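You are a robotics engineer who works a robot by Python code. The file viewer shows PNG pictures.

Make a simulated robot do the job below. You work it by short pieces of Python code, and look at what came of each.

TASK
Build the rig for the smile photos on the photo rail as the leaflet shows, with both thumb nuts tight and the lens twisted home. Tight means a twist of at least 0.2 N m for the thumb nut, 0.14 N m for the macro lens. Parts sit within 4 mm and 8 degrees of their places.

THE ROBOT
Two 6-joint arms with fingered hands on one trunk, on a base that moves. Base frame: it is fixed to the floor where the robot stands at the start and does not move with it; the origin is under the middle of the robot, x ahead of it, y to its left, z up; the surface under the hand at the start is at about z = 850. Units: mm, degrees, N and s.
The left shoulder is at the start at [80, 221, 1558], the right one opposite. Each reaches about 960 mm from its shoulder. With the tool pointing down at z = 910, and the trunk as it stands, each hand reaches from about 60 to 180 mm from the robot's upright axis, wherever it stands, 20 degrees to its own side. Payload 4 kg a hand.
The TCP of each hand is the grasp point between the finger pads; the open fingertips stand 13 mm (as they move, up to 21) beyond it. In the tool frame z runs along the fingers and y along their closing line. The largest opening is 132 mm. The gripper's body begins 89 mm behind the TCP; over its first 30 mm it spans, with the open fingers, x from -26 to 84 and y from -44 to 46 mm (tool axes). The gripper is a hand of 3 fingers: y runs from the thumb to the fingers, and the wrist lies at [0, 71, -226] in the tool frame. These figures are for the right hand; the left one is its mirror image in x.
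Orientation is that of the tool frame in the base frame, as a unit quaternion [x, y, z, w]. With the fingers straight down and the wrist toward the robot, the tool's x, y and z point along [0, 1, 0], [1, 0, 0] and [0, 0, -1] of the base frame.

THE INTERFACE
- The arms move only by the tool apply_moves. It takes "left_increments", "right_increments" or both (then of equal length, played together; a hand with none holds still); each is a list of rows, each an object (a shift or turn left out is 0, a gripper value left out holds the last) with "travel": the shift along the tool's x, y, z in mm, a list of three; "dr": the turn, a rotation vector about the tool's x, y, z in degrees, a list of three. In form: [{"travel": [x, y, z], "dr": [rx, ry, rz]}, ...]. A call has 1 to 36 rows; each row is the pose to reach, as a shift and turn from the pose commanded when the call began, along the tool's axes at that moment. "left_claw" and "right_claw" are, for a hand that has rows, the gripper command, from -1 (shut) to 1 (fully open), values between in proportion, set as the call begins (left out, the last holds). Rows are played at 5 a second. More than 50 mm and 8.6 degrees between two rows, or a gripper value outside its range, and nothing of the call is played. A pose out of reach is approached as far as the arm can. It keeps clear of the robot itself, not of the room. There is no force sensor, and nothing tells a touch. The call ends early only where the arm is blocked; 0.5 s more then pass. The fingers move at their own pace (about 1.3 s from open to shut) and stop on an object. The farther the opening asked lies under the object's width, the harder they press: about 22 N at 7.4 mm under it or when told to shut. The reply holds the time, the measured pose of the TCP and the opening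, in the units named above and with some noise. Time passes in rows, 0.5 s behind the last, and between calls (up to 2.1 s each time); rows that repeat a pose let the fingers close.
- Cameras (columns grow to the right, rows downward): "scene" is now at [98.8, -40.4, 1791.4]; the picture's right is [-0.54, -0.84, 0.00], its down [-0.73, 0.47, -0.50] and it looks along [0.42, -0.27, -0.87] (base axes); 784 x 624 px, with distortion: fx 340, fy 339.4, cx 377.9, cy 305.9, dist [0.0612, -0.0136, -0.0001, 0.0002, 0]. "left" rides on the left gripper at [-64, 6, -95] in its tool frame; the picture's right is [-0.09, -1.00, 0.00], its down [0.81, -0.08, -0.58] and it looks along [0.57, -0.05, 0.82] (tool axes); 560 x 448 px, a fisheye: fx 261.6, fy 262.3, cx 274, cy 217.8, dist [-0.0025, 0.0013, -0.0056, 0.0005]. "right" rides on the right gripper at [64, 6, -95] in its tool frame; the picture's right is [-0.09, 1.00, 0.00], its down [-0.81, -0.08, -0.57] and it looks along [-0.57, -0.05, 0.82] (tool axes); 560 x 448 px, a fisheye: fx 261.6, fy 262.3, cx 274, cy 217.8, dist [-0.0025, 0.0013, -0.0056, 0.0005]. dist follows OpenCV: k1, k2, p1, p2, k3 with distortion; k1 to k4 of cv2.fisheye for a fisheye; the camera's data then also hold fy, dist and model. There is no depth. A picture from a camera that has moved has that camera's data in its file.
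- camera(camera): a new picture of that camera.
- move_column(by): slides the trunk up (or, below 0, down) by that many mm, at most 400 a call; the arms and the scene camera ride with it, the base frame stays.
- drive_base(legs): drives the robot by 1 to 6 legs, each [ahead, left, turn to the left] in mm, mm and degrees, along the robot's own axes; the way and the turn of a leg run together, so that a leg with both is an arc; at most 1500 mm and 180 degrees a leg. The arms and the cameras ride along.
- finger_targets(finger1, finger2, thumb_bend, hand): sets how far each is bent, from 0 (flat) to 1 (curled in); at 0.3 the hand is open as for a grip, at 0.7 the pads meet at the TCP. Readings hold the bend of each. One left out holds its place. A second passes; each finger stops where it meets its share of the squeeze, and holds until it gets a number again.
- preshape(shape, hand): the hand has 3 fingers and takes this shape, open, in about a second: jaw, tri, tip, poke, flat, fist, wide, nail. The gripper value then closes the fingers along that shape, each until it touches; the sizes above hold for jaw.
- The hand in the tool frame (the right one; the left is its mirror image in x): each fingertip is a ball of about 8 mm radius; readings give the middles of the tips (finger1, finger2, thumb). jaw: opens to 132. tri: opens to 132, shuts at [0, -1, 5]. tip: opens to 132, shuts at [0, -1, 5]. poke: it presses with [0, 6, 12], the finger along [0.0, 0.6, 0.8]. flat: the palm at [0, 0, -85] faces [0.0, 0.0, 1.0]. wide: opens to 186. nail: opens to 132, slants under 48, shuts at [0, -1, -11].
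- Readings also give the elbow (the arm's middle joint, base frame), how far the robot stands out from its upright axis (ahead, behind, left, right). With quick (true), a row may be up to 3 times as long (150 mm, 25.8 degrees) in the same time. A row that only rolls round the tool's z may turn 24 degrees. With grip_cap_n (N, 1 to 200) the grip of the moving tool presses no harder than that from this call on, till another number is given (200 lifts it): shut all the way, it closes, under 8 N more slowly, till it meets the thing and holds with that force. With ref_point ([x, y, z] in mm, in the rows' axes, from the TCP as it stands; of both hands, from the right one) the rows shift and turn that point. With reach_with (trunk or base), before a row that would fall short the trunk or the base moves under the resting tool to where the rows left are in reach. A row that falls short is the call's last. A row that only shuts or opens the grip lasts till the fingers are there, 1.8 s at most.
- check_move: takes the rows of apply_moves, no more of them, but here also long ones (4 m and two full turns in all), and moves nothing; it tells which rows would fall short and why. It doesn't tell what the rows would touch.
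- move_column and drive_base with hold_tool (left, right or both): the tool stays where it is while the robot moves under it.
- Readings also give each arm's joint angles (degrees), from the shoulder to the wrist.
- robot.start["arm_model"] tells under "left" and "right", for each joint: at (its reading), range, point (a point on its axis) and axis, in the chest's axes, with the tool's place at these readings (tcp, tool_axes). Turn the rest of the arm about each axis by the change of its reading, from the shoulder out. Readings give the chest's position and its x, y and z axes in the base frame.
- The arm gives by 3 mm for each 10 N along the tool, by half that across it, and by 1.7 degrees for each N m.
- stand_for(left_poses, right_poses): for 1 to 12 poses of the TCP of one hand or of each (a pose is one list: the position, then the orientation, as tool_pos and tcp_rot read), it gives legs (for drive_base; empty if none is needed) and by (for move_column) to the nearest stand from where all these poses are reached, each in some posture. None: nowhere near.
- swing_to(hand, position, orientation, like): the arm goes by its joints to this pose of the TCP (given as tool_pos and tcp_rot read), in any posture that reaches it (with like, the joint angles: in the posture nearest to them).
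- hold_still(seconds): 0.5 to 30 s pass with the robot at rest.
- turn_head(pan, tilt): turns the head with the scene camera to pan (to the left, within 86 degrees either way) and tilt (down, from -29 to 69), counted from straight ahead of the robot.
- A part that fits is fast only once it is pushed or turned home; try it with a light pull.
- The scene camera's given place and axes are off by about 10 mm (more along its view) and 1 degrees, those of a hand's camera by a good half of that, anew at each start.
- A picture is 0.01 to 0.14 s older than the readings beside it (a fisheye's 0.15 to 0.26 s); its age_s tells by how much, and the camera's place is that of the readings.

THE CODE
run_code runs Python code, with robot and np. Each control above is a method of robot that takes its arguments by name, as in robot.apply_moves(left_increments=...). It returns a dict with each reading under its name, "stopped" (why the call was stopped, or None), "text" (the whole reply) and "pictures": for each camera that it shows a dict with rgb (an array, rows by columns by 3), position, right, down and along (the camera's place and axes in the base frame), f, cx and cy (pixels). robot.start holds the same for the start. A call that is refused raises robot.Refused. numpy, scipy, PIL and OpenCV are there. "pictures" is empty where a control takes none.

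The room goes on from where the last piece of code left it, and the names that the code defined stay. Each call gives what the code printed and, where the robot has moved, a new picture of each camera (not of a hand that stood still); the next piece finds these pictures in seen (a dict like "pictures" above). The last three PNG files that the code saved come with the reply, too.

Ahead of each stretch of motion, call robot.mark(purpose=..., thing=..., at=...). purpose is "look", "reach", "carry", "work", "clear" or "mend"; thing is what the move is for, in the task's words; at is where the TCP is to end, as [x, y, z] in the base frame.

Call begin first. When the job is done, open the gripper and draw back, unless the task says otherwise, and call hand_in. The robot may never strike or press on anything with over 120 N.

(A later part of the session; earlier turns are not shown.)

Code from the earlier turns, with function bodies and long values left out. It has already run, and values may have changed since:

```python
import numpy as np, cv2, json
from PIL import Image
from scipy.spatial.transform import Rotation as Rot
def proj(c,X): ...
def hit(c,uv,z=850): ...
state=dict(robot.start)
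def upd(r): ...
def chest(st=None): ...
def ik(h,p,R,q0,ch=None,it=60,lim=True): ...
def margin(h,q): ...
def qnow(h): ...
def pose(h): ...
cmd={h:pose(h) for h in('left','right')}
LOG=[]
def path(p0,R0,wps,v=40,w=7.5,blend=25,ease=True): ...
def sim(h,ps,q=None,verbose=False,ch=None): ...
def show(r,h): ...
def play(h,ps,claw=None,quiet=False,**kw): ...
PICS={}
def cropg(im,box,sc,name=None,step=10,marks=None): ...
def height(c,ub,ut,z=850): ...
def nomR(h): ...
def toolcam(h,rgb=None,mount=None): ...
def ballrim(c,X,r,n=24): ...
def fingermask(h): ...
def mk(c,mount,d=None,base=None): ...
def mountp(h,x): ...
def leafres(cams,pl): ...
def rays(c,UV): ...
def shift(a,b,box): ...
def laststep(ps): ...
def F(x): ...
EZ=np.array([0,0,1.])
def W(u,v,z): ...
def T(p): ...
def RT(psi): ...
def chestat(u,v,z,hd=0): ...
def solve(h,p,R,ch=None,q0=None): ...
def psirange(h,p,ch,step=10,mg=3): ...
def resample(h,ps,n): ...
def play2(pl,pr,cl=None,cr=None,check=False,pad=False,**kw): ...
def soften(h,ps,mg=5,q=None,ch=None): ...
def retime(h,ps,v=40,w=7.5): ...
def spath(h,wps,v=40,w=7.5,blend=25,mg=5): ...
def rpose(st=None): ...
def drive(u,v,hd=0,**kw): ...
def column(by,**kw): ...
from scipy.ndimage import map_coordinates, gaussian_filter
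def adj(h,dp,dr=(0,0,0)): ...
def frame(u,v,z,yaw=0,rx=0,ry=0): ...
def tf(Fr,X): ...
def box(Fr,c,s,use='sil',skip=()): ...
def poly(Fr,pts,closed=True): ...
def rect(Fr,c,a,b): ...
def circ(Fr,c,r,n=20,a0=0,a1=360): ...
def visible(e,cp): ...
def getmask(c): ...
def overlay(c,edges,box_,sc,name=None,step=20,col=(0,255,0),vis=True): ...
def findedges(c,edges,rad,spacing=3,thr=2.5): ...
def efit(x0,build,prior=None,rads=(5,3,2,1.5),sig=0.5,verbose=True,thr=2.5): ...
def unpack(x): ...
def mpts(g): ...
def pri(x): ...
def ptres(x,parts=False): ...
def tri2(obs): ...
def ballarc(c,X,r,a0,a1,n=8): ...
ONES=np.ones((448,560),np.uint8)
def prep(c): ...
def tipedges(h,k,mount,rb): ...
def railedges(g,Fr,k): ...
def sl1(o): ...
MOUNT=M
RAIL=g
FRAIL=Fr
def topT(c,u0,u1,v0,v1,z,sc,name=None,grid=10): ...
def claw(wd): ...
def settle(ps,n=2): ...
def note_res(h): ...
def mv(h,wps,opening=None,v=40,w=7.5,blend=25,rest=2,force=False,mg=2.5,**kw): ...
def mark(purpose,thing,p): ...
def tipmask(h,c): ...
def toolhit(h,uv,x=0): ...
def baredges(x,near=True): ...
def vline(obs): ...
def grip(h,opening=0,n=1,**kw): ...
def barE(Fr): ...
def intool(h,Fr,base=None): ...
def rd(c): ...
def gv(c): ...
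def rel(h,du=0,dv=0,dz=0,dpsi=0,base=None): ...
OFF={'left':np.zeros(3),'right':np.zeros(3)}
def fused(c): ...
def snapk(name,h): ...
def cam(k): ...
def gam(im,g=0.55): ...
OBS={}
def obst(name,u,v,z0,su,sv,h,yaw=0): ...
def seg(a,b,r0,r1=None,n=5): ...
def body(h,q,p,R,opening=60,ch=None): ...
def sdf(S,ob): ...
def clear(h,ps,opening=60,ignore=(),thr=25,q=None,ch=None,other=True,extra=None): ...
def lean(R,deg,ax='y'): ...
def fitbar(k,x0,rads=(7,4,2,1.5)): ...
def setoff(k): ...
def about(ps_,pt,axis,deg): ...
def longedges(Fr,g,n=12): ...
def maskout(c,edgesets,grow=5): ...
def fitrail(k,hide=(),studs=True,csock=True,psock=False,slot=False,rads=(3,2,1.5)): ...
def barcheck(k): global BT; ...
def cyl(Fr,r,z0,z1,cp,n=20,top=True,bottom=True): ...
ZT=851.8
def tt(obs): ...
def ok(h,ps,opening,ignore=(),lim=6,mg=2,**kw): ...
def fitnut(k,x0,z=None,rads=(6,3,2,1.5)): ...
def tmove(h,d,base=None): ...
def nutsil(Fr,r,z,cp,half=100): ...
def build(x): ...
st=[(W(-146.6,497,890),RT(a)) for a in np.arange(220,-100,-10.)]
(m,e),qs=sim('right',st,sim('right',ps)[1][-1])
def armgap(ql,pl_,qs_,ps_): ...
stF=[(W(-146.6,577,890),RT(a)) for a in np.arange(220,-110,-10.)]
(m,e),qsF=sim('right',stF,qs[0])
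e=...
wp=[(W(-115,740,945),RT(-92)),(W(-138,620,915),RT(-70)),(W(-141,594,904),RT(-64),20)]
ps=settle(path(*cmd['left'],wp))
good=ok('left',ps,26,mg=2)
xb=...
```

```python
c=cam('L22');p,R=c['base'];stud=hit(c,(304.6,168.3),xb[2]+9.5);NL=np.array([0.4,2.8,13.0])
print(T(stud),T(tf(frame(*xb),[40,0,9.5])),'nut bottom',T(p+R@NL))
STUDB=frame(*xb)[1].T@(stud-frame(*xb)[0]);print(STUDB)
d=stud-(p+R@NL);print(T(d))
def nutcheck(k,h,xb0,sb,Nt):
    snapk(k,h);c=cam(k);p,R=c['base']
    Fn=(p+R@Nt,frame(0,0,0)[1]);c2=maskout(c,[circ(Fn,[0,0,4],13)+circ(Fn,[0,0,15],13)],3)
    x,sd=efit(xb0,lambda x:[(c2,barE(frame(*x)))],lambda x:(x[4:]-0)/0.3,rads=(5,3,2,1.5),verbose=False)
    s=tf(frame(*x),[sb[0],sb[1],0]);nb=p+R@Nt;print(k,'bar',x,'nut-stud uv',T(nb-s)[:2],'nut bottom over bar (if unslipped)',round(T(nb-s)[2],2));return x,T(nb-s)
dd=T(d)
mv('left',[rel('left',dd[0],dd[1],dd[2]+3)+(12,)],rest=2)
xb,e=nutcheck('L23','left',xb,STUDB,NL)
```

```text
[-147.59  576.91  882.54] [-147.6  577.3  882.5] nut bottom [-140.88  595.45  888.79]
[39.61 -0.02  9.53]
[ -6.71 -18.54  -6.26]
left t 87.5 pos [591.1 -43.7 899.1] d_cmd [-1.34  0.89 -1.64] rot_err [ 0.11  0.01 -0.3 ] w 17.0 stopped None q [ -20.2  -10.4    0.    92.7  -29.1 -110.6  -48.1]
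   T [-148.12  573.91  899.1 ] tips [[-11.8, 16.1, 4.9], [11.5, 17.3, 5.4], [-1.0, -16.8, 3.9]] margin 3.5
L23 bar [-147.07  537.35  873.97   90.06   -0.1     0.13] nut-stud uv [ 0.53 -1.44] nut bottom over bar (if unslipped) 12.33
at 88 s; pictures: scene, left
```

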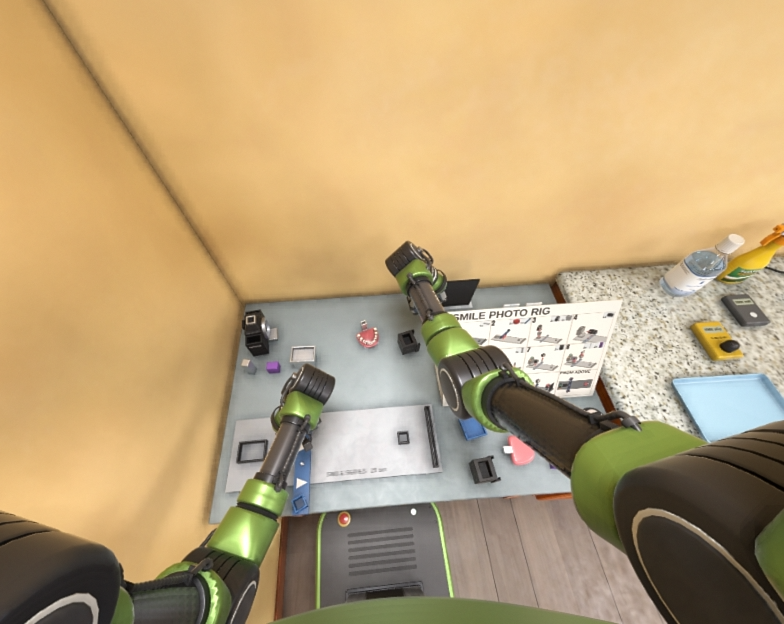

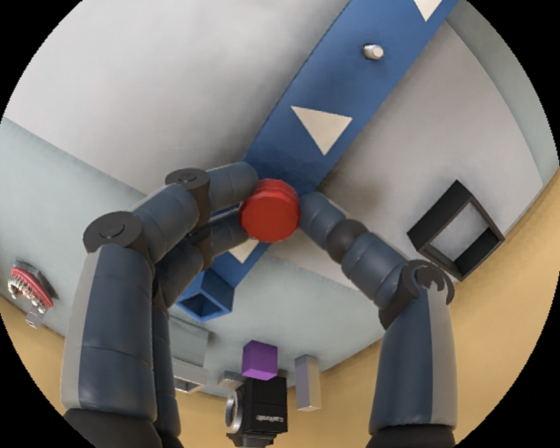

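```python
def nutpix(k):
    im=PICS[k]['rgb'].astype(float);m=((im[...,0]>1.7*im[...,1])&(im[...,0]>1.7*im[...,2])&(im[...,0]>45)).astype(np.uint8)
    n,lab,st_,cen=cv2.connectedComponentsWithStats(m);i=min((j for j in range(1,n) if st_[j,4]>500),key=lambda j:np.hypot(cen[j][0]-272,cen[j][1]-212));return cen[i].round(2),st_[i]
print(nutpix('L22'),nutpix('L23'))
mark('work','thumb nut (far stud)',W(-146.6,577,888))
mv('left',[rel('left',-0.5,1.5,-1.5)+(3,),rel('left',-0.5,1.5,-8)+(3,)],rest=1)
xb,e=nutcheck('L24','left',xb,STUDB,NL);print(nutpix('L24'))
```

```text
(array([270.15, 211.75]), array([ 239,  180,   62,   63, 2956], dtype=int32)) (array([270.27, 211.75]), array([ 239,  180,   62,   63, 2971], dtype=int32))
left t 88.8 pos [593.  -42.8 891.5] d_cmd [-1.02  1.8  -1.24] rot_err [ 0.23  0.01 -0.3 ] w 16.7 stopped None q [ -19.7   -9.8    0.    90.9  -29.  -109.4  -47.9]
   T [-149.58  575.42  891.5 ] tips [[-11.8, 16.1, 4.9], [11.5, 17.3, 5.4], [-1.0, -16.8, 3.9]] margin 4.2
L24 bar [-146.96  537.45  873.79   90.04   -0.04    0.04] nut-stud uv [-1.06  0.21] nut bottom over bar (if unslipped) 4.98
(array([270.23, 211.67]), array([ 239,  179,   62,   64, 2996], dtype=int32))
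at 89 s; pictures: scene, left
```

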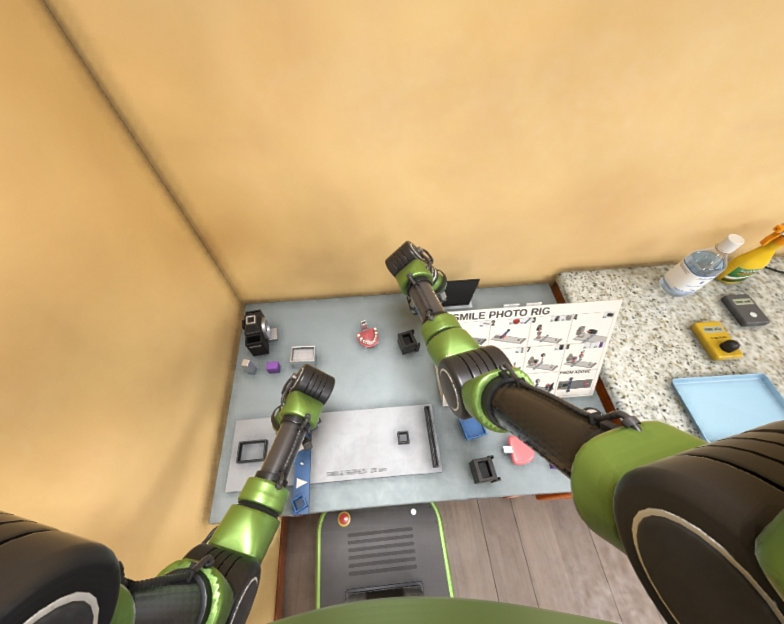

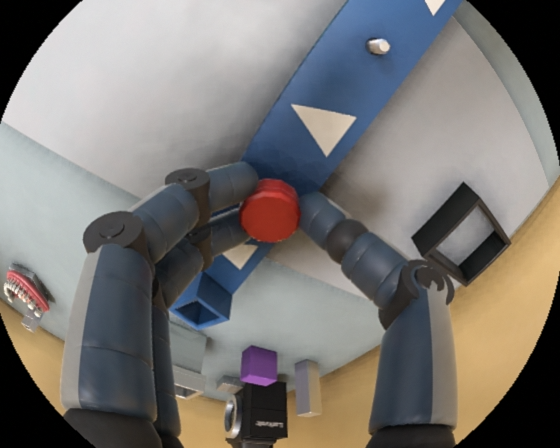

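```python
mv('left',[rel('left',0.6,0,-4.5)+(2.5,)],rest=1)
xb,e=nutcheck('L25','left',xb,STUDB,NL);print(nutpix('L25'))
```

```text
left t 89.9 pos [594.2 -44.3 889.3] d_cmd [0.37 0.86 1.06] rot_err [ 0.23  0.01 -0.42] w 17.0 stopped None q [ -19.8   -9.6    0.    90.3  -28.9 -109.   -47.6]
   T [-148.55  577.04  889.3 ] tips [[-12.3, 16.1, 4.6], [12.0, 16.4, 4.7], [-1.0, -16.8, 3.9]] margin 5.5
L25 bar [-146.53  538.64  873.3    90.05   -0.04    0.07] nut-stud uv [-0.38  0.37] nut bottom over bar (if unslipped) 2.96
(array([271.36, 212.34]), array([ 240,  180,   63,   63, 3059], dtype=int32))
at 90 s; pictures: scene
```

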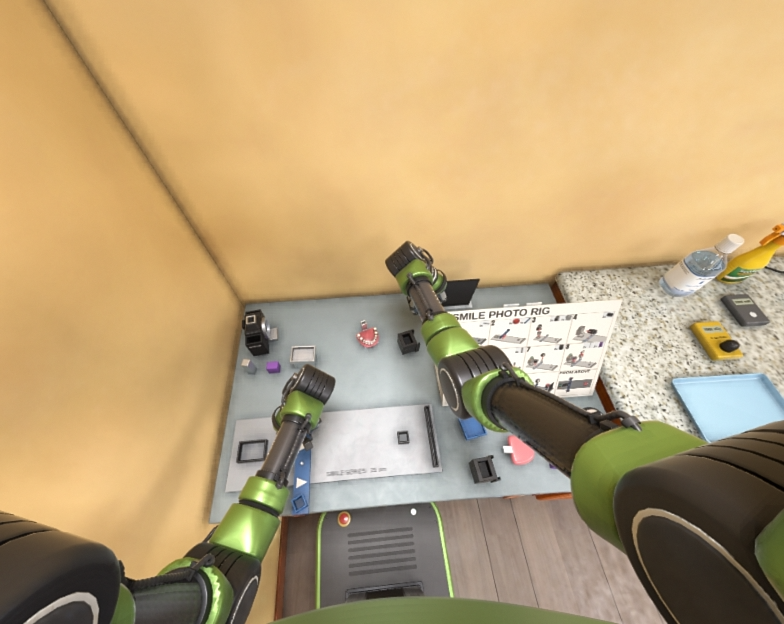

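```python
def psi(h,R=None):
    R=cmd[h][1] if R is None else R;y=T(R[:,1]);return np.degrees(np.arctan2(-y[0],y[1]))
def turnpath(h,piv_tool,deg,dz=0,w=8,base=None):
    p,R=base or cmd[h];piv=p+R@np.array(piv_tool,float);n=int(np.ceil(abs(deg)/w+1));out=[]
    for k in range(1,n+1):
        s=k/n;ea=1/n;s_=(s*s/(2*ea) if s<ea else (1-ea-(1-s)**2/(2*ea)) if s>1-ea else s-ea/2)/(1-ea)
        a=about((p,R),piv,EZ,deg*s_);out.append((a[0]+[0,0,dz*s_],a[1]))
    return out
def nutangle(k):
    """phase of the nut's twelve corners in the picture (deg, modulo 30)"""
    c=PICS[k];tc=toolcam(c['h'],mount=MOUNT[c['h']]);cen=nutpix(k)[0]
    return None
ps=turnpath('left',NL,-116,dz=0.3);print(sim('left',ps)[0],len(ps))
play('left',settle(ps,1),grip_cap_n=16);print(psi('left'))
xb,e=nutcheck('L26','left',xb,STUDB,NL);print(nutpix('L26'),state['left_fingertips'])
Image.fromarray(np.hstack([cropg(gam(PICS[k]['rgb'],0.6),(220,160,320,260),6) for k in('L25','L26')])).save('a.png')
```

```text
[7.7 0. ] 16
left t 93.8 pos [597.  -45.9 888.1] d_cmd [-0.37  2.51 -0.44] rot_err [ 0.23 -0.12  0.31] w 17.5 stopped None q [ -12.2  -25.8    0.   102.5  -12.7  -37.8 -160.9]
180.0
L26 bar [-147.62  536.98  873.66   90.01    0.03   -0.08] nut-stud uv [-0.09  0.64] nut bottom over bar (if unslipped) 1.69
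(array([269.28, 212.67]), array([ 237,  180,   64,   64, 3059], dtype=int32)) [[-11.6, 15.8, 5.0], [11.9, 16.1, 3.8], [-0.2, -15.6, 3.1]]
at 94 s; pictures: scene, left, a.png
```

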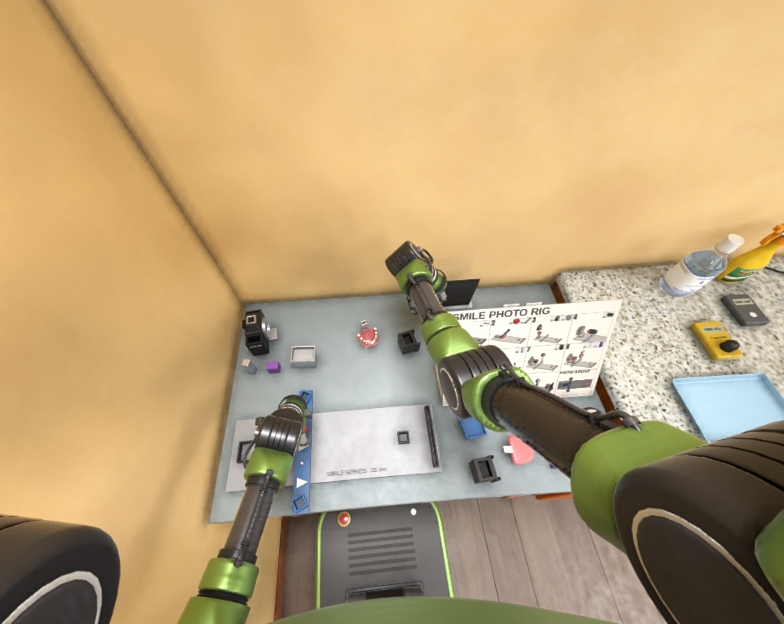

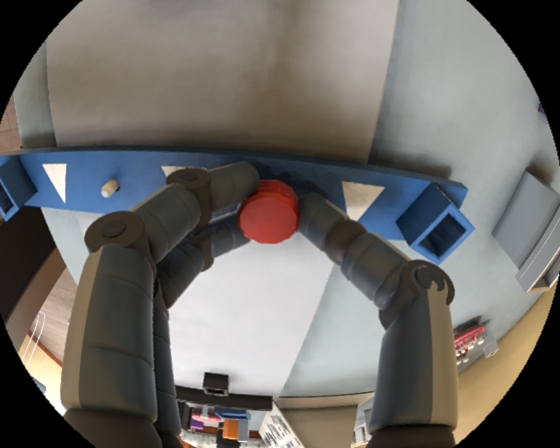

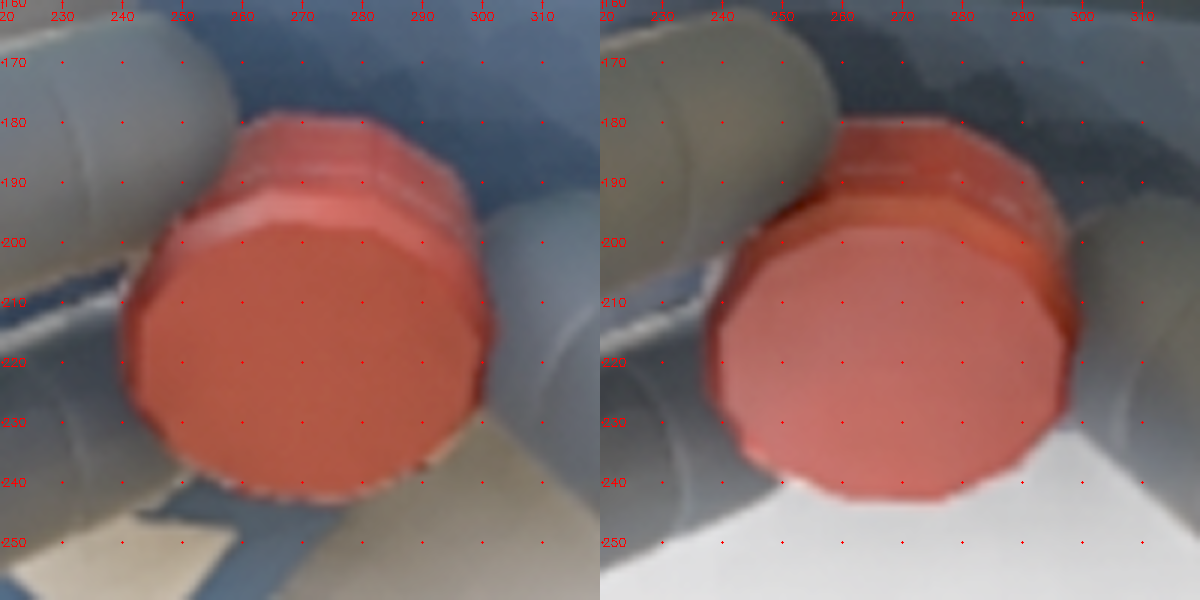

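```python
def roll(h,piv_tool,deg,opening=None,w=18,wait=0,**kw):
    """pure roll about a tool-fixed vertical axis; deg is ccw seen from above"""
    ps=turnpath(h,piv_tool,deg,0,w);R0_=cmd[h][1];n=len(ps)
    ang=np.degrees(np.unwrap([0]+[Rot.from_matrix(R@R0_.T).as_rotvec()[2] for p,R in ps]))[1:]
    rows=[{'travel':[0,0,0],'dr':[0,0,0]}]*wait+[{'travel':[0,0,0],'dr':[0,0,round(float(-a),3)]} for a in ang]
    a={h+'_increments':rows,'ref_point':[float(v) for v in piv_tool]}
    if opening is not None:a[h+'_claw']=claw(opening) if opening>0 else -1.
    r=upd(robot.apply_moves(**a,**kw));LOG.append(r['text'])
    p,R=cmd[h];piv=p+R@np.array(piv_tool);Rn=R@Rot.from_euler('z',-ang[-1],degrees=True).as_matrix();cmd[h]=(piv-Rn@np.array(piv_tool),Rn)
    if r['stopped']:print('STOPPED',r['text'][:300]);cmd[h]=pose(h)
    show(r,h);return r
grip('left',38)
roll('left',NL,116)
grip('left',0,n=3,grip_cap_n=22)
xb,e=nutcheck('L27','left',xb,STUDB,NL);print(nutpix('L27'))
play('left',settle(turnpath('left',NL,-116,dz=-0.3),1))
xb,e=nutcheck('L28','left',xb,STUDB,NL);print(nutpix('L28'),state['left_fingertips'])
Image.fromarray(np.hstack([cropg(gam(PICS[k]['rgb'],0.6),(220,160,320,260),6) for k in('L27','L28')])).save('a.png')
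```

```text
left t 95.1 pos [597.7 -46.6 887.3] d_cmd [ 0.33  1.81 -1.24] rot_err [-0.05 -0.32  0.22] w 38.6 stopped None q [ -12.2  -25.9    0.   102.4  -12.6  -37.4 -161. ]
   T [-147.49  581.09  887.3 ] tips [[-11.4, 28.7, 4.6], [11.9, 27.3, 4.8], [-0.6, -28.1, 4.4]]
left t 97.2 pos [593.4 -43.5 887.1] d_cmd [-0.43  1.66 -1.44] rot_err [ 0.14 -0.45 -0.08] w 39.1 stopped None q [ -20.1   -9.8    0.    90.2  -28.8 -108.6  -46.8]
left t 99.0 pos [593.9 -43.1 886.8] d_cmd [ 0.07  2.06 -1.74] rot_err [ 0.02 -0.34 -0.19] w 20.6 stopped None q [ -20.    -9.8    0.    90.2  -28.8 -108.5  -47. ]
   T [-149.59  576.37  886.8 ] tips [[-11.8, 16.4, 3.7], [11.8, 15.9, 5.1], [-0.1, -16.8, 2.9]]
L27 bar [-146.25  537.73  874.32   90.16    0.02    0.17] nut-stud uv [-0.98  0.33] nut bottom over bar (if unslipped) 0.34
(array([270.63, 214.91]), array([ 238,  182,   65,   65, 3202], dtype=int32))
left t 103.0 pos [596.9 -47.3 886.4] d_cmd [-0.47  1.11 -1.84] rot_err [0.   0.   0.15] w 19.7 stopped None q [ -12.1  -25.8    0.   102.2  -12.3  -37.4 -161.3]
L28 bar [-145.94  537.73  873.72   90.17    0.04    0.  ] nut-stud uv [0.12 0.12] nut bottom over bar (if unslipped) -0.01
(array([269.96, 213.74]), array([ 237,  180,   65,   65, 3151], dtype=int32)) [[-11.8, 16.4, 3.7], [12.6, 15.4, 3.7], [-0.1, -15.1, 2.2]]
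at 103 s; pictures: scene, a.png
```

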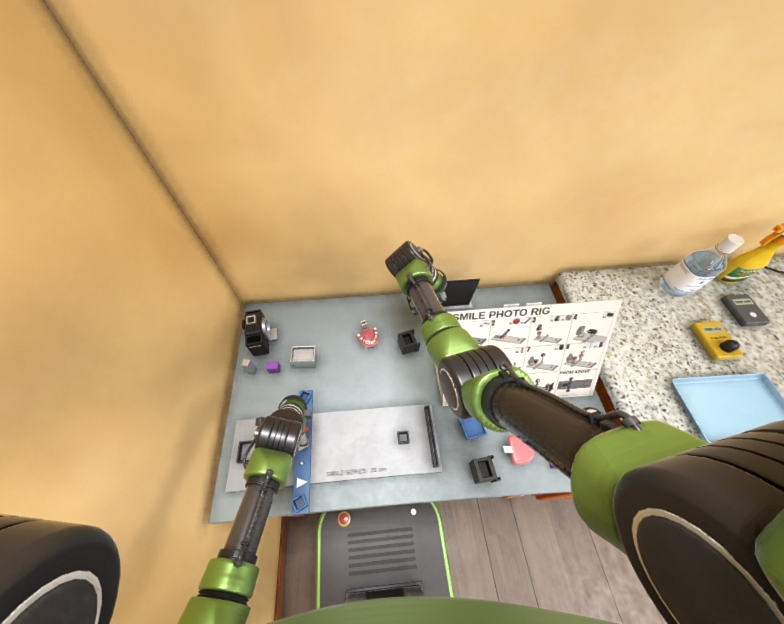

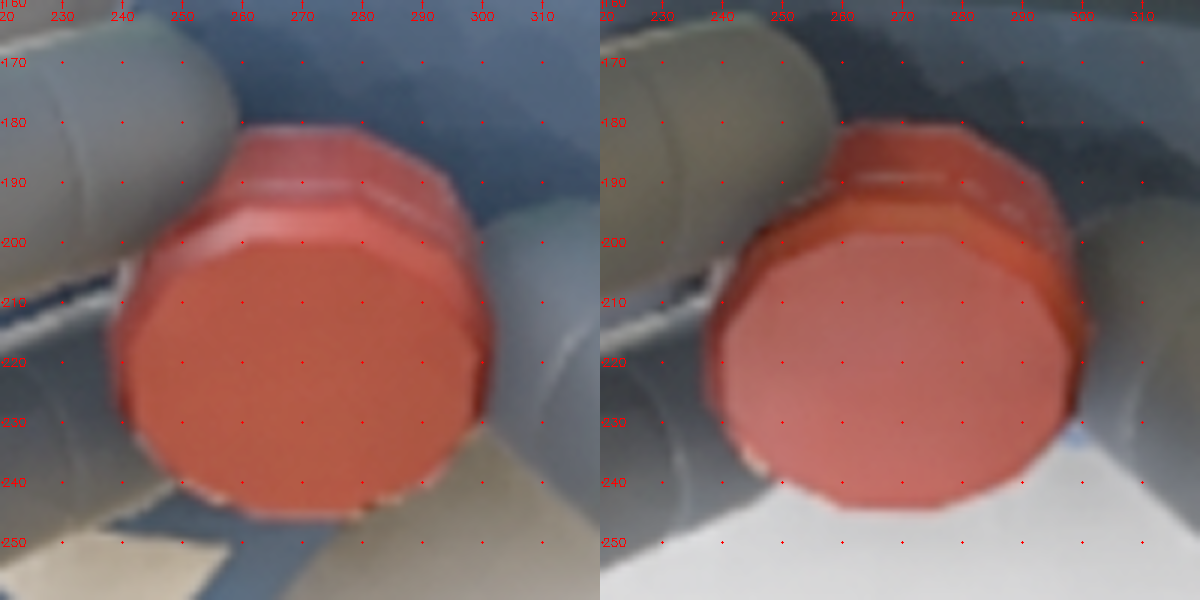

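```python
def twist(k,Nt):
    """hand's lag behind its commanded heading, from the bar in the picture"""
    c0=PICS[k];c=mk(c0,MOUNT[c0['h']],None,(c0['base'][0],c0['cmd'][1]));p,R=c0['base'];Fn=(p+R@Nt,frame(0,0,0)[1]);c=maskout(c,[circ(Fn,[0,0,4],13)+circ(Fn,[0,0,15],13)],3)
    x,sd=efit(xb,lambda x:[(c,barE(frame(*x)))],rads=(4,2,1.5),verbose=False);return round(x[3]-90,2)
def nutphase(k):
    c=PICS[k];h=c['h'];tc=toolcam(h,c['rgb'],MOUNT[h]);cen=nutpix(k)[0]
    o=toolhit(h,cen+[0,4],0.);best=None
    im=c['rgb'].astype(float);red=gaussian_filter(im[...,0]-0.5*(im[...,1]+im[...,2]),0.5)
    th=np.radians(np.arange(-75,76,1.5));sx=-1 if h=='right' else 1;rs=np.arange(9,17,0.1);rad=[]
    for t in th:
        X=o+np.stack([sx*rs*np.cos(t),rs*np.sin(t),0*rs],1);uv=proj(tc,X);v=map_coordinates(red,[uv[:,1],uv[:,0]],order=1);g=-np.gradient(v);j=g.argmax();w=np.clip(g[max(j-6,0):j+7],0,None)**2;rad.append((rs[max(j-6,0):j+7]*w).sum()/w.sum())
    A=np.stack([np.ones_like(th),np.cos(th),np.sin(th),np.cos(2*th),np.cos(12*th),np.sin(12*th)],1);s=np.linalg.lstsq(A,rad,rcond=None)[0]
    return round(np.degrees(np.arctan2(s[5],s[4]))/12,1),round(np.hypot(s[4],s[5]),2)
for k in('L25','L26','L27','L28'):print(k,twist(k,NL),nutphase(k))
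grip('left',38)
roll('left',NL,116)
mv('left',[rel('left',0.5,0,0.8)],opening=0,rest=4)
xb,e=nutcheck('L29','left',xb,STUDB,NL);print(nutpix('L29')[0],twist('L29',NL),nutphase('L29'))
play('left',settle(turnpath('left',NL,-70),1))
xb,e=nutcheck('L30','left',xb,STUDB,NL);print(nutpix('L30')[0],twist('L30',NL),nutphase('L30'),state['left_fingertips'])
Image.fromarray(np.hstack([cropg(gam(PICS[k]['rgb'],0.6),(220,160,320,260),6) for k in('L29','L30')])).save('a.png')
```

```text
L25 0.25 (np.float64(10.0), np.float64(0.07))
L26 -0.18 (np.float64(12.5), np.float64(0.13))
L27 0.25 (np.float64(12.3), np.float64(0.05))
L28 0.03 (np.float64(13.9), np.float64(0.11))
left t 104.6 pos [597.8 -46.2 888.4] d_cmd [0.43 2.21 0.16] rot_err [ 0.07 -0.09  0.15] w 38.4 stopped None q [ -12.1  -25.8    0.   102.4  -12.4  -37.6 -161.4]
   T [-147.9   581.05  888.4 ] tips [[-12.1, 27.6, 5.1], [12.4, 28.1, 5.0], [0.0, -28.3, 4.2]]
left t 106.8 pos [594.2 -45.  887.5] d_cmd [ 0.37  0.16 -0.74] rot_err [ 0.01 -0.23  0.15] w 39.3 stopped None q [ -20.1   -9.7    0.    90.   -28.5 -108.8  -46.6]
left t 108.8 pos [592.4 -43.1 887.9] d_cmd [-1.27  2.54 -1.14] rot_err [-0.22 -0.13  0.15] w 23.3 stopped None q [ -19.8   -9.8    0.    90.3  -28.3 -108.7  -46.9]
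   T [-149.11  574.95  887.9 ] tips [[-11.9, 20.0, 5.6], [12.3, 16.7, 2.9], [-0.8, -15.4, 1.3]] margin 5.9
L29 bar [-148.19  537.54  874.16   90.69   -0.01    0.16] nut-stud uv [ 1.6  -0.42] nut bottom over bar (if unslipped) 0.49
[271.1  216.44] 0.52 (np.float64(6.6), np.float64(0.08))
left t 111.6 pos [598.  -53.6 887.5] d_cmd [ 1.27 -6.87 -1.54] rot_err [-0.79 -0.19  0.28] w 16.1 stopped None q [-23.5 -20.5   0.   99.  -40.  -67.2 -98.2]
L30 bar [-149.95  538.2   883.26   89.05    0.02   -0.1 ] nut-stud uv [10.52  4.31] nut bottom over bar (if unslipped) -8.54
[281.72 172.89] -1.05 (np.float64(-8.4), np.float64(0.46)) [[-12.1, 21.9, 7.9], [12.6, 9.1, 0.9], [0.9, -2.9, -2.7]]
at 112 s; pictures: scene, left, a.png
```

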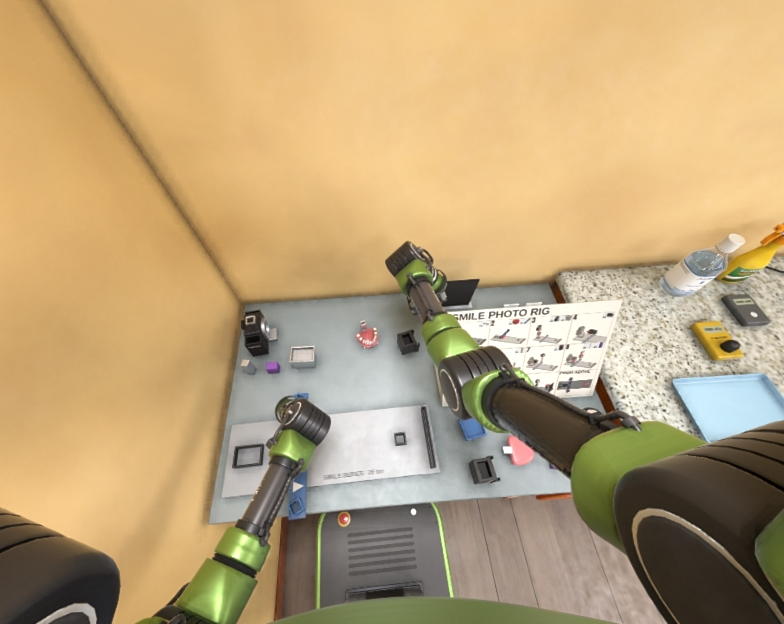

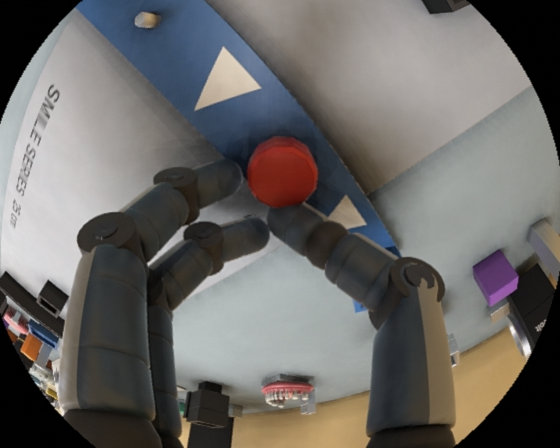

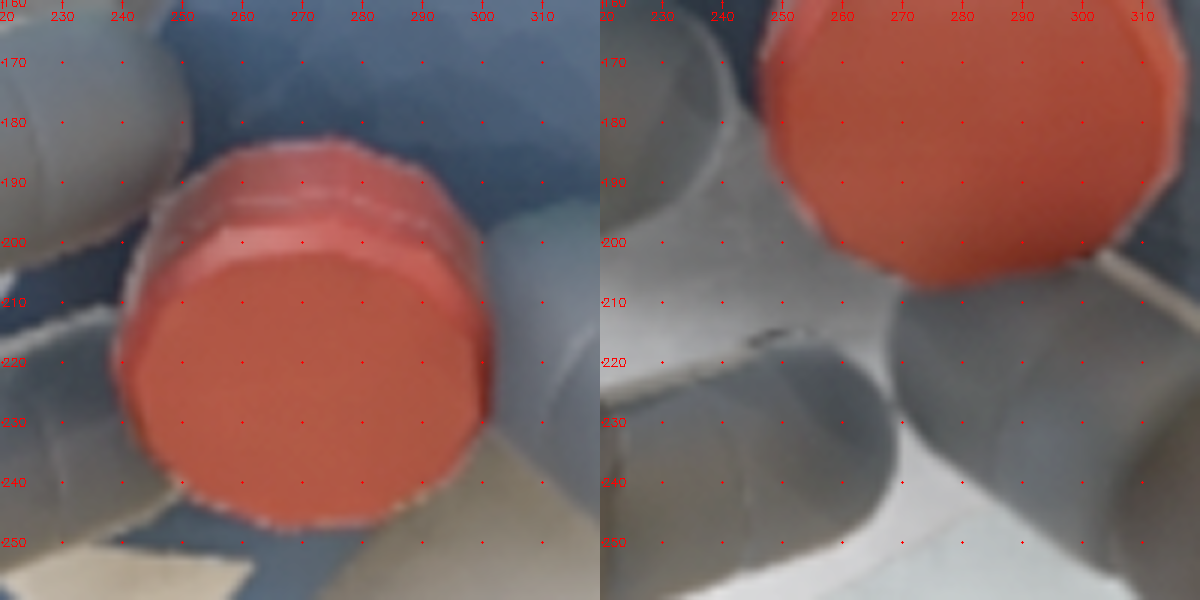

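```python
mark('mend','thumb nut (far stud)',W(-155,570,905))
grip('left',52,n=2)
mv('left',[rel('left',0,0,16)+(12,)],rest=2)
snapk('L31','left');snapk('S8','scene');c=cam('L31')
print(T(hit(c,nutpix('L31')[0],885)))
topT(c,-330,60,400,720,874,3,'a.png',20)
```

```text
left t 112.9 pos [597.8 -45.1 886.9] d_cmd [ 1.07  1.63 -2.14] rot_err [ 0.1  -0.06  0.18] w 52.6 stopped None q [-23.2 -20.8   0.   99.1 -40.6 -67.3 -98.7]
   T [-148.94  580.7   886.9 ] tips [[-11.7, 35.4, 5.5], [12.6, 34.0, 4.9], [0.0, -35.2, 3.9]]
left t 113.9 pos [597.8 -44.2 903. ] d_cmd [ 1.07  2.53 -2.04] rot_err [0.   0.   0.18] w 51.9 stopped None q [ -23.   -21.4    0.   102.4  -39.9  -69.2 -100.7]
   T [-149.8   580.41  903.  ] tips [[-11.7, 35.4, 5.5], [12.6, 34.0, 4.9], [0.0, -35.2, 3.9]] margin 44.9
[-155.22  570.3   885.  ]
at 114 s; pictures: scene, left, a.png
```

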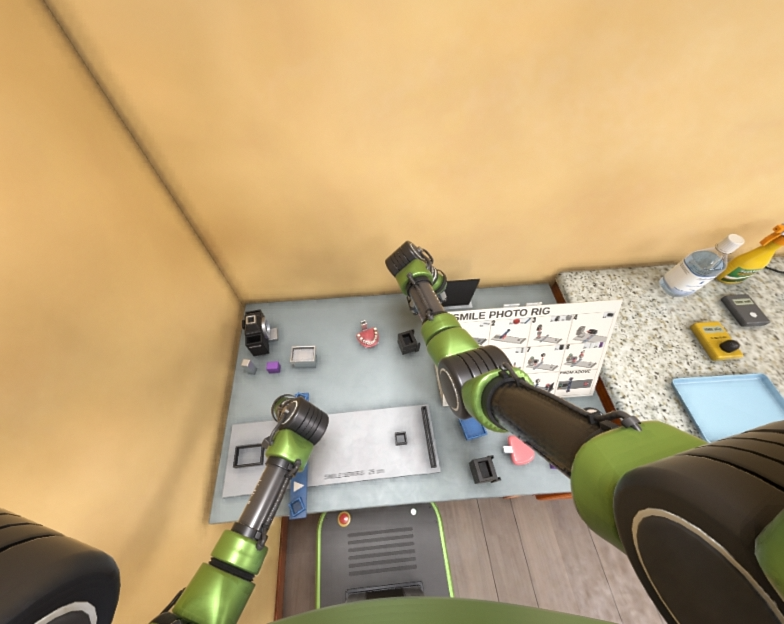

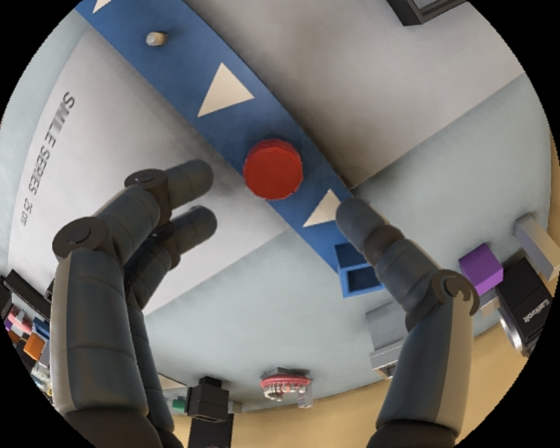

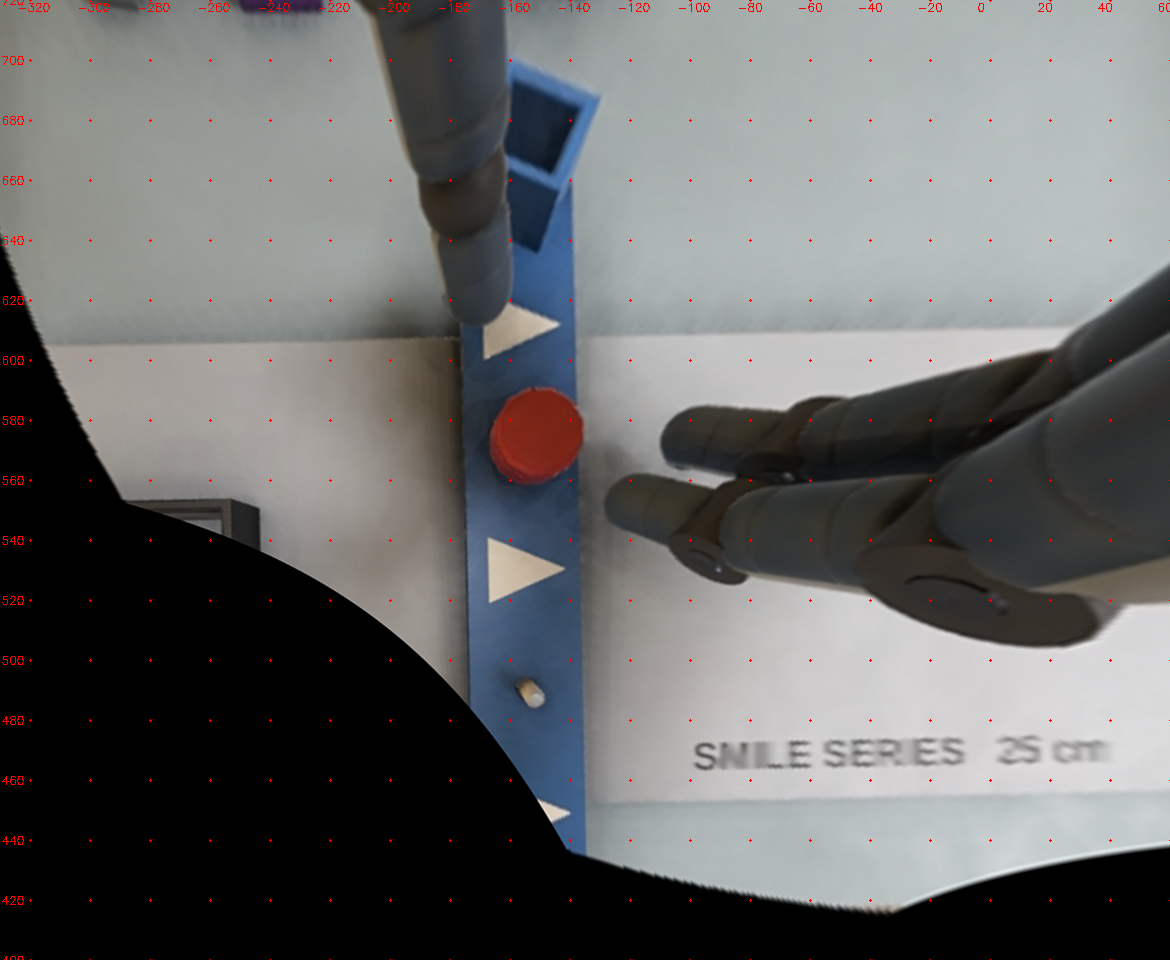

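```python
def barfit(k,xb0,nuts=(40,),rads=(5,3,2,1.5)):
    c=cam(k);Fb=frame(*xb0);c2=maskout(c,[circ(Fb,[s,0,3],14)+circ(Fb,[s,0,17],14) for s in nuts],3)
    x,sd=efit(xb0,lambda x:[(c2,barE(frame(*x)))],lambda x:(x[4:]-0)/0.3,rads=rads,verbose=False);return x
xb=barfit('L31',[-156.2,530,874,91,0,0]);print(xb)
RAIL.update(u0=xb[0]+82.9,v0=xb[1]+1.4-0.4,yaw=1.0)
xr,B=fitrail('L31',[box(frame(*xb),[0,0,-4],[292,38,8],'all')],studs=False)
c=cam('L31');Fb=frame(*xb)
y,sd=efit([39.6,0,14.0],lambda y:[(c,cyl((tf(Fb,[y[0],y[1],0]),Fb[1]),12.8,y[2]-10.3,y[2],c['position']))],lambda y:(y[:2]-[39.6,0])/0.2,rads=(4,2,1.5));print('nut on bar',y,sd)
overlay(c,cyl((tf(Fb,[y[0],y[1],0]),Fb[1]),12.8,y[2]-10.3,y[2],c['position']),(225,120,325,220),6,'a.png')
```

```text
[-155.09  530.31  872.95   91.18    0.14    0.  ]
n,med px [(225, 0.11)]
rail [-71.99 531.47 864.4    1.14  -0.2    0.14  17.5    2.2  -82.9 ] [0.12 0.07 0.07 0.03 0.07 0.04 1.5  0.5  1.  ]
n,med px [(83, 0.33)]
nut on bar [39.6  -0.45 17.67] [0.09 0.07 0.23]
at 114 s; pictures: a.png
```

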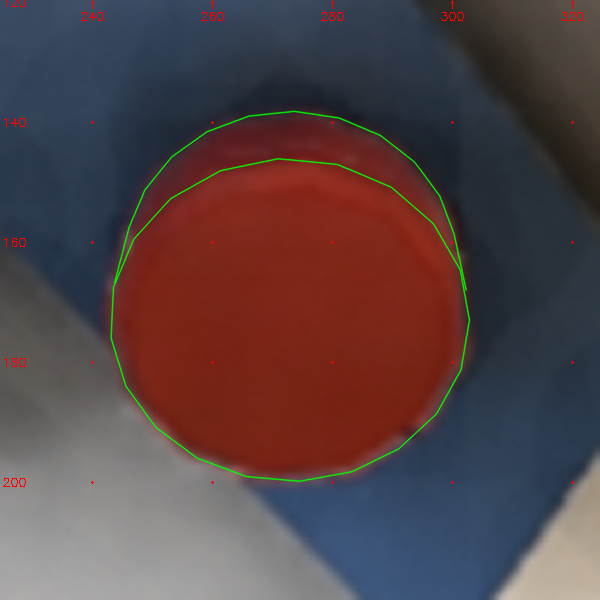

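```python
def nutheight(k,xb0,s=39.6,t=0.0,z0=17,free=False):
    x=barfit(k,xb0,nuts=(s,));c=dict(cam(k));Fb=frame(*x)
    def E(y):
        Fn=(tf(Fb,[y[1],y[2],0]),Fb[1]);l=Fn[1].T@(c['position']-Fn[0]);a=np.degrees(np.arctan2(l[1],l[0]))
        return circ(Fn,[0,0,y[0]],12.8,8,a+180-55,a+180+55)+circ(Fn,[0,0,y[0]-10.3],12.8,6,a-35,a+35)
    c['mask']=ONES
    y,sd=efit([z0,s,t],lambda y:[(c,E(y))],lambda y:(y[1:]-[s,t])/0.01,rads=(5,3,2),verbose=False);return round(y[0],2),x
for k in('L24','L25','L26','L27','L28','L29'):print(k,nutheight(k,[-147,537.5,873.7,90,0,0],z0=18)[0])
for k in('L30','L31'):print(k,nutheight(k,xb)[0])
for k in('L20','L22'):
    c=dict(cam(k));c['mask']=ONES;p,R=c['base']
    def E(y):
        Fn=(p+R@[y[1],2.8,13],frame(0,0,0)[1]);l=Fn[1].T@(c['position']-Fn[0]);a=np.degrees(np.arctan2(l[1],l[0]))
        return circ(Fn,[0,0,y[0]],12.8,8,a+180-55,a+180+55)+circ(Fn,[0,0,y[0]-10.3],12.8,6,a-35,a+35)
    print(k,[efit([15,xx],lambda y:[(c,E(y))],lambda y:(y[1:]-xx)/0.01,rads=(5,3,2),verbose=False)[0] for xx in(0,1)])
```

```text
L24 20.91
L25 19.14
L26 17.57
L27 18.78
L28 16.95
L29 17.67
L30 18.44
L31 17.95
L20 [array([15.86,  0.  ]), array([14.7,  1. ])]
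L22 [array([15.55,  0.  ]), array([14.14,  1.  ])]
at 114 s; pictures: none, as the robot has not moved
```

```python
def setrail(u0,v0,yaw):
    global FRAIL
    RAIL.update(u0=u0,v0=v0,yaw=yaw);FRAIL=frame(u0,v0,RAIL['zr'],yaw)
    def ob(nm,x_,y_,z0,su,sv,h,yw=0):p=T(tf(FRAIL,[x_,y_,0]));obst(nm,p[0],p[1],z0,su,sv,h,yaw+yw)
    ob('rail',0,0,ZT,533,168,14);ob('slot',249.4,0,866,12,148,22);ob('psock',176.7,0,866,28,28,20);ob('csock',-207.8,0,866,64,49,18)
    ob('bar',-82.9,0,866,38,292,8);ob('bsockN',-82.9,-124.6,874,27,27,20,24.6);ob('bsockF',-82.9,124.6,874,27,27,20,-24.6)
RAIL['zr']=865.6;setrail(-72.2,531.6,1.1)
for k in('nut1','nut2'):OBS.pop(k,None)
setoff('L31');NA=tf(frame(*xb),[39.7,-0.1,14.5]);Rg=RT(-64)
G=NA-Rg@[0,2,0]+OFF['left']
mark('work','thumb nut (far stud)',NA)
mv('left',[(G+[0,0,10],Rg),(G,Rg,8)],opening=40,rest=1)
def axis_in_tool(k,h,s,xb0):
    snapk(k,h);x=barfit(k,xb0,nuts=(40,-40) if h=='right' else (40,));p,R=PICS[k]['base'];a=R.T@(tf(frame(*x),[s,-0.1,0])-p);print(k,'bar',x,'nut axis in tool',a);return x,a
xb,a=axis_in_tool('L32','left',39.7,xb);print(state['left_bend'])
```

```text
left t 116.9 pos [589.7 -34.  887.4] d_cmd [ 1.12  1.11 -1.72] rot_err [-0.34 -0.14  0.38] w 39.6 stopped None q [ -18.8  -11.2    0.    91.5  -28.9 -108.1  -47.7]
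   T [-156.86  569.47  887.4 ] tips [[-12.2, 28.1, 4.9], [12.1, 28.1, 4.7], [-0.1, -29.3, 4.0]] margin 5.2
L32 bar [-155.    532.47  872.29   91.03    0.09    0.1 ] nut axis in tool [ 2.18  2.3  15.28]
[0.58, 0.58, 0.58]
at 117 s; pictures: scene, left
```

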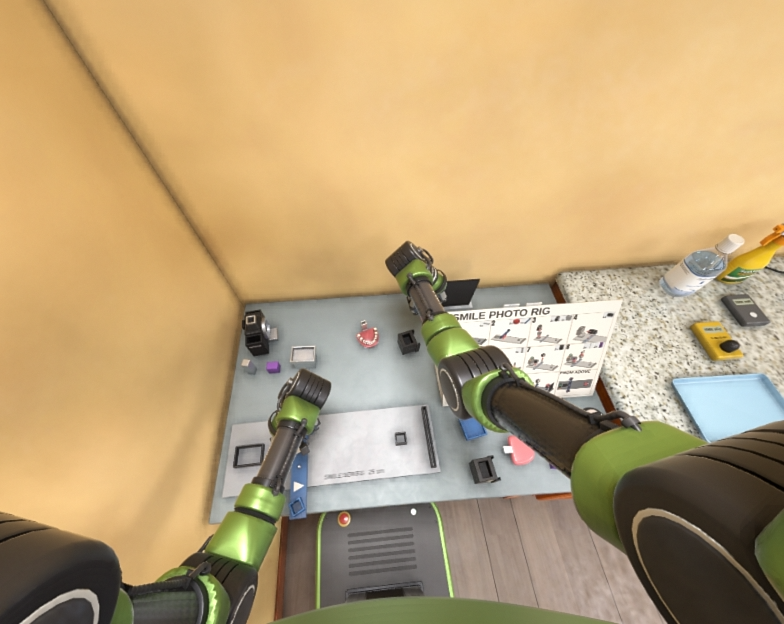

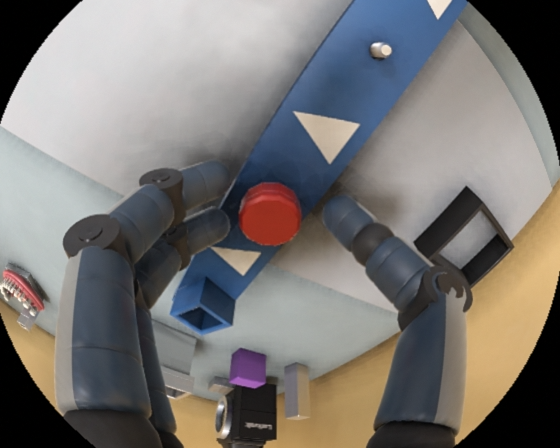

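```python
mv('left',[tmove('left',[2.1,0,0.3])],rest=0,grip_cap_n=14)
def fclose(h,b=0.74):
    r=upd(robot.finger_targets(finger1=b,finger2=b,thumb_bend=b,hand=h));print('tips',state[h+'_fingertips'],state[h+'_bend'],state[h+'_gripper_width'],'d',pose(h)[0]-cmd[h][0]);return r
fclose('left')
xb,a=axis_in_tool('L33','left',39.7,xb);print(nutpix('L33')[0]);cropg(gam(PICS['L33']['rgb'],0.6),(190,150,350,270),5,'a.png')
```

```text
left t 117.5 pos [589.9 -34.  887.9] d_cmd [-0.77  0.84 -0.92] rot_err [-0.34 -0.14  0.27] w 38.9 stopped None q [ -18.7  -11.1    0.    91.6  -28.9 -108.1  -47.9]
   T [-156.92  569.66  887.9 ] tips [[-12.2, 28.1, 4.9], [11.6, 27.9, 5.5], [-0.1, -29.3, 4.0]] margin 6.6
tips [[-11.5, 16.6, 4.2], [11.3, 23.9, 7.2], [-0.1, -16.2, 5.6]] [0.65, 0.6, 0.67] 19.5 d [-1.07  1.64 -0.32]
L33 bar [-155.    531.08  873.8    91.16    0.18    0.16] nut axis in tool [ 0.46  3.02 15.1 ]
[269.31 211.99]
at 119 s; pictures: scene, left, a.png
```

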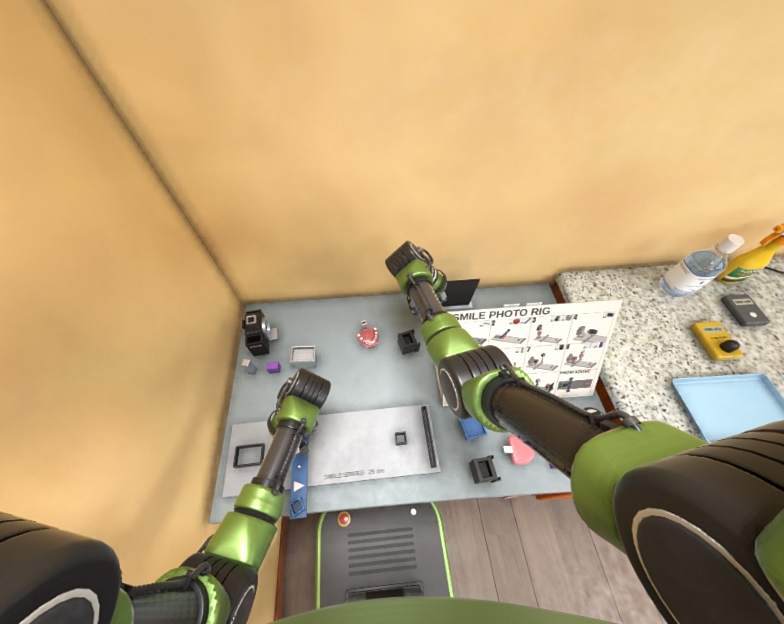

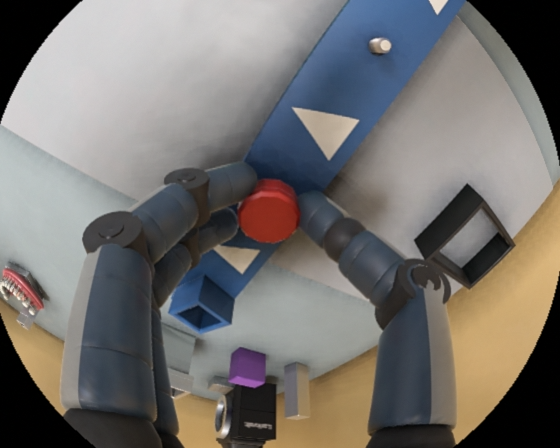

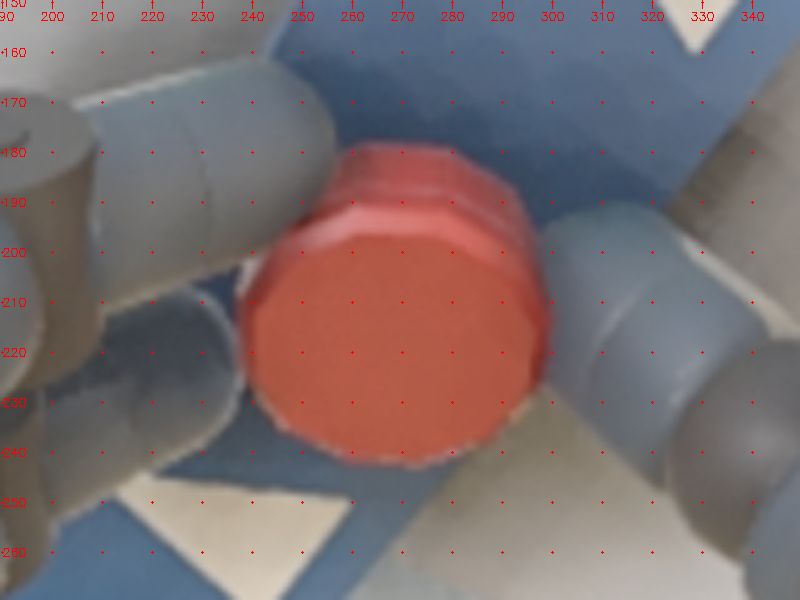

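```python
r=play('left',[rel('left',0,0,0.5)]*4,-1);print(state['left_fingertips'],state['left_bend'])
xb,a=axis_in_tool('L34','left',39.7,xb);print(nutpix('L34')[0])
```

```text
left t 119.9 pos [589.1 -32.5 887.7] d_cmd [-1.57  2.34 -1.62] rot_err [-0.23 -0.01  0.38] w 16.2 stopped None q [ -18.6  -11.1    0.    91.5  -29.  -108.2  -48. ]
[[-11.5, 16.6, 4.2], [11.5, 18.3, 4.8], [-0.2, -15.7, 3.8]] [0.65, 0.64, 0.66]
L34 bar [-154.98  530.65  873.89   91.17    0.05    0.14] nut axis in tool [ 0.46  3.28 14.22]
[268.56 212.96]
at 120 s; pictures: scene, left
```

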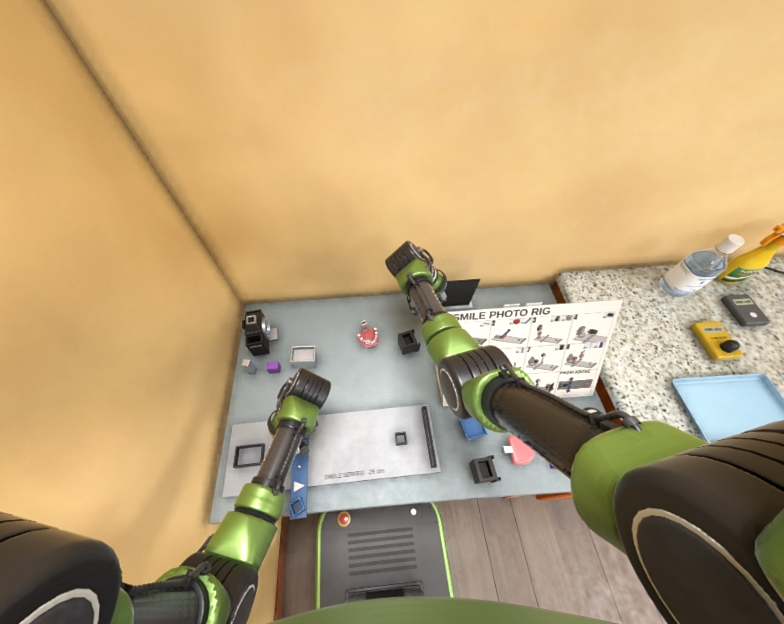

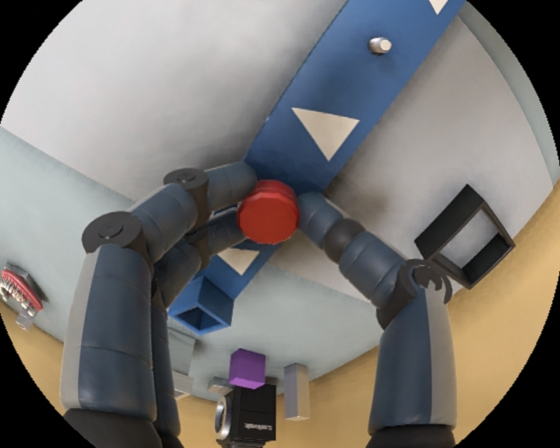

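```python
NL=np.array([0.4,3.0,13.0]);cnt=[35]
def stroke(h,Nt,parts,s=39.7,ref=None):
    global xb
    for dg in parts:
        play(h,settle(turnpath(h,Nt,dg),1),quiet=True);k=h[0].upper()+str(cnt[0]);cnt[0]+=1
        snapk(k,h);xb=barfit(k,xb,nuts=(40,-40));p,R=PICS[k]['base'];a=R.T@(tf(frame(*xb),[s,-0.1,0])-p);px=nutpix(k)[0]
        print(k,'psi',round(psi(h)),'axis',a,'pix',px,'phase',[float(v) for v in nutphase(k)],'twist',twist(k,Nt),'tips',state[h+'_fingertips'],'bar',xb[:4])
        if ref is not None and np.linalg.norm(px-ref)>5:print('shifted');return False
    return True
print(nutphase('L34'),twist('L34',NL))
good=stroke('left',NL,[-58,-58],ref=nutpix('L34')[0])
Image.fromarray(np.hstack([cropg(gam(PICS[k]['rgb'],0.6),(225,165,315,255),5) for k in('L34','L35','L%d'%(cnt[0]-1))])).save('a.png')
```

```text
(np.float64(13.9), np.float64(0.06)) 0.93
L35 psi -122 axis [-0.33  3.73 14.22] pix [267.35 211.29] phase [10.6, 0.17] twist -1.02 tips [[-11.5, 16.6, 4.2], [11.5, 18.3, 4.8], [-1.0, -14.2, 4.2]] bar [-156.43  531.34  873.36   89.02]
L36 psi 180 axis [-1.28  4.56 14.3 ] pix [266.06 211.52] phase [-14.8, 0.11] twist 1.12 tips [[-12.2, 17.8, 4.4], [11.5, 18.3, 4.8], [-1.0, -14.2, 4.2]] bar [-155.34  531.37  872.9    90.4 ]
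at 125 s; pictures: scene, left, a.png
```

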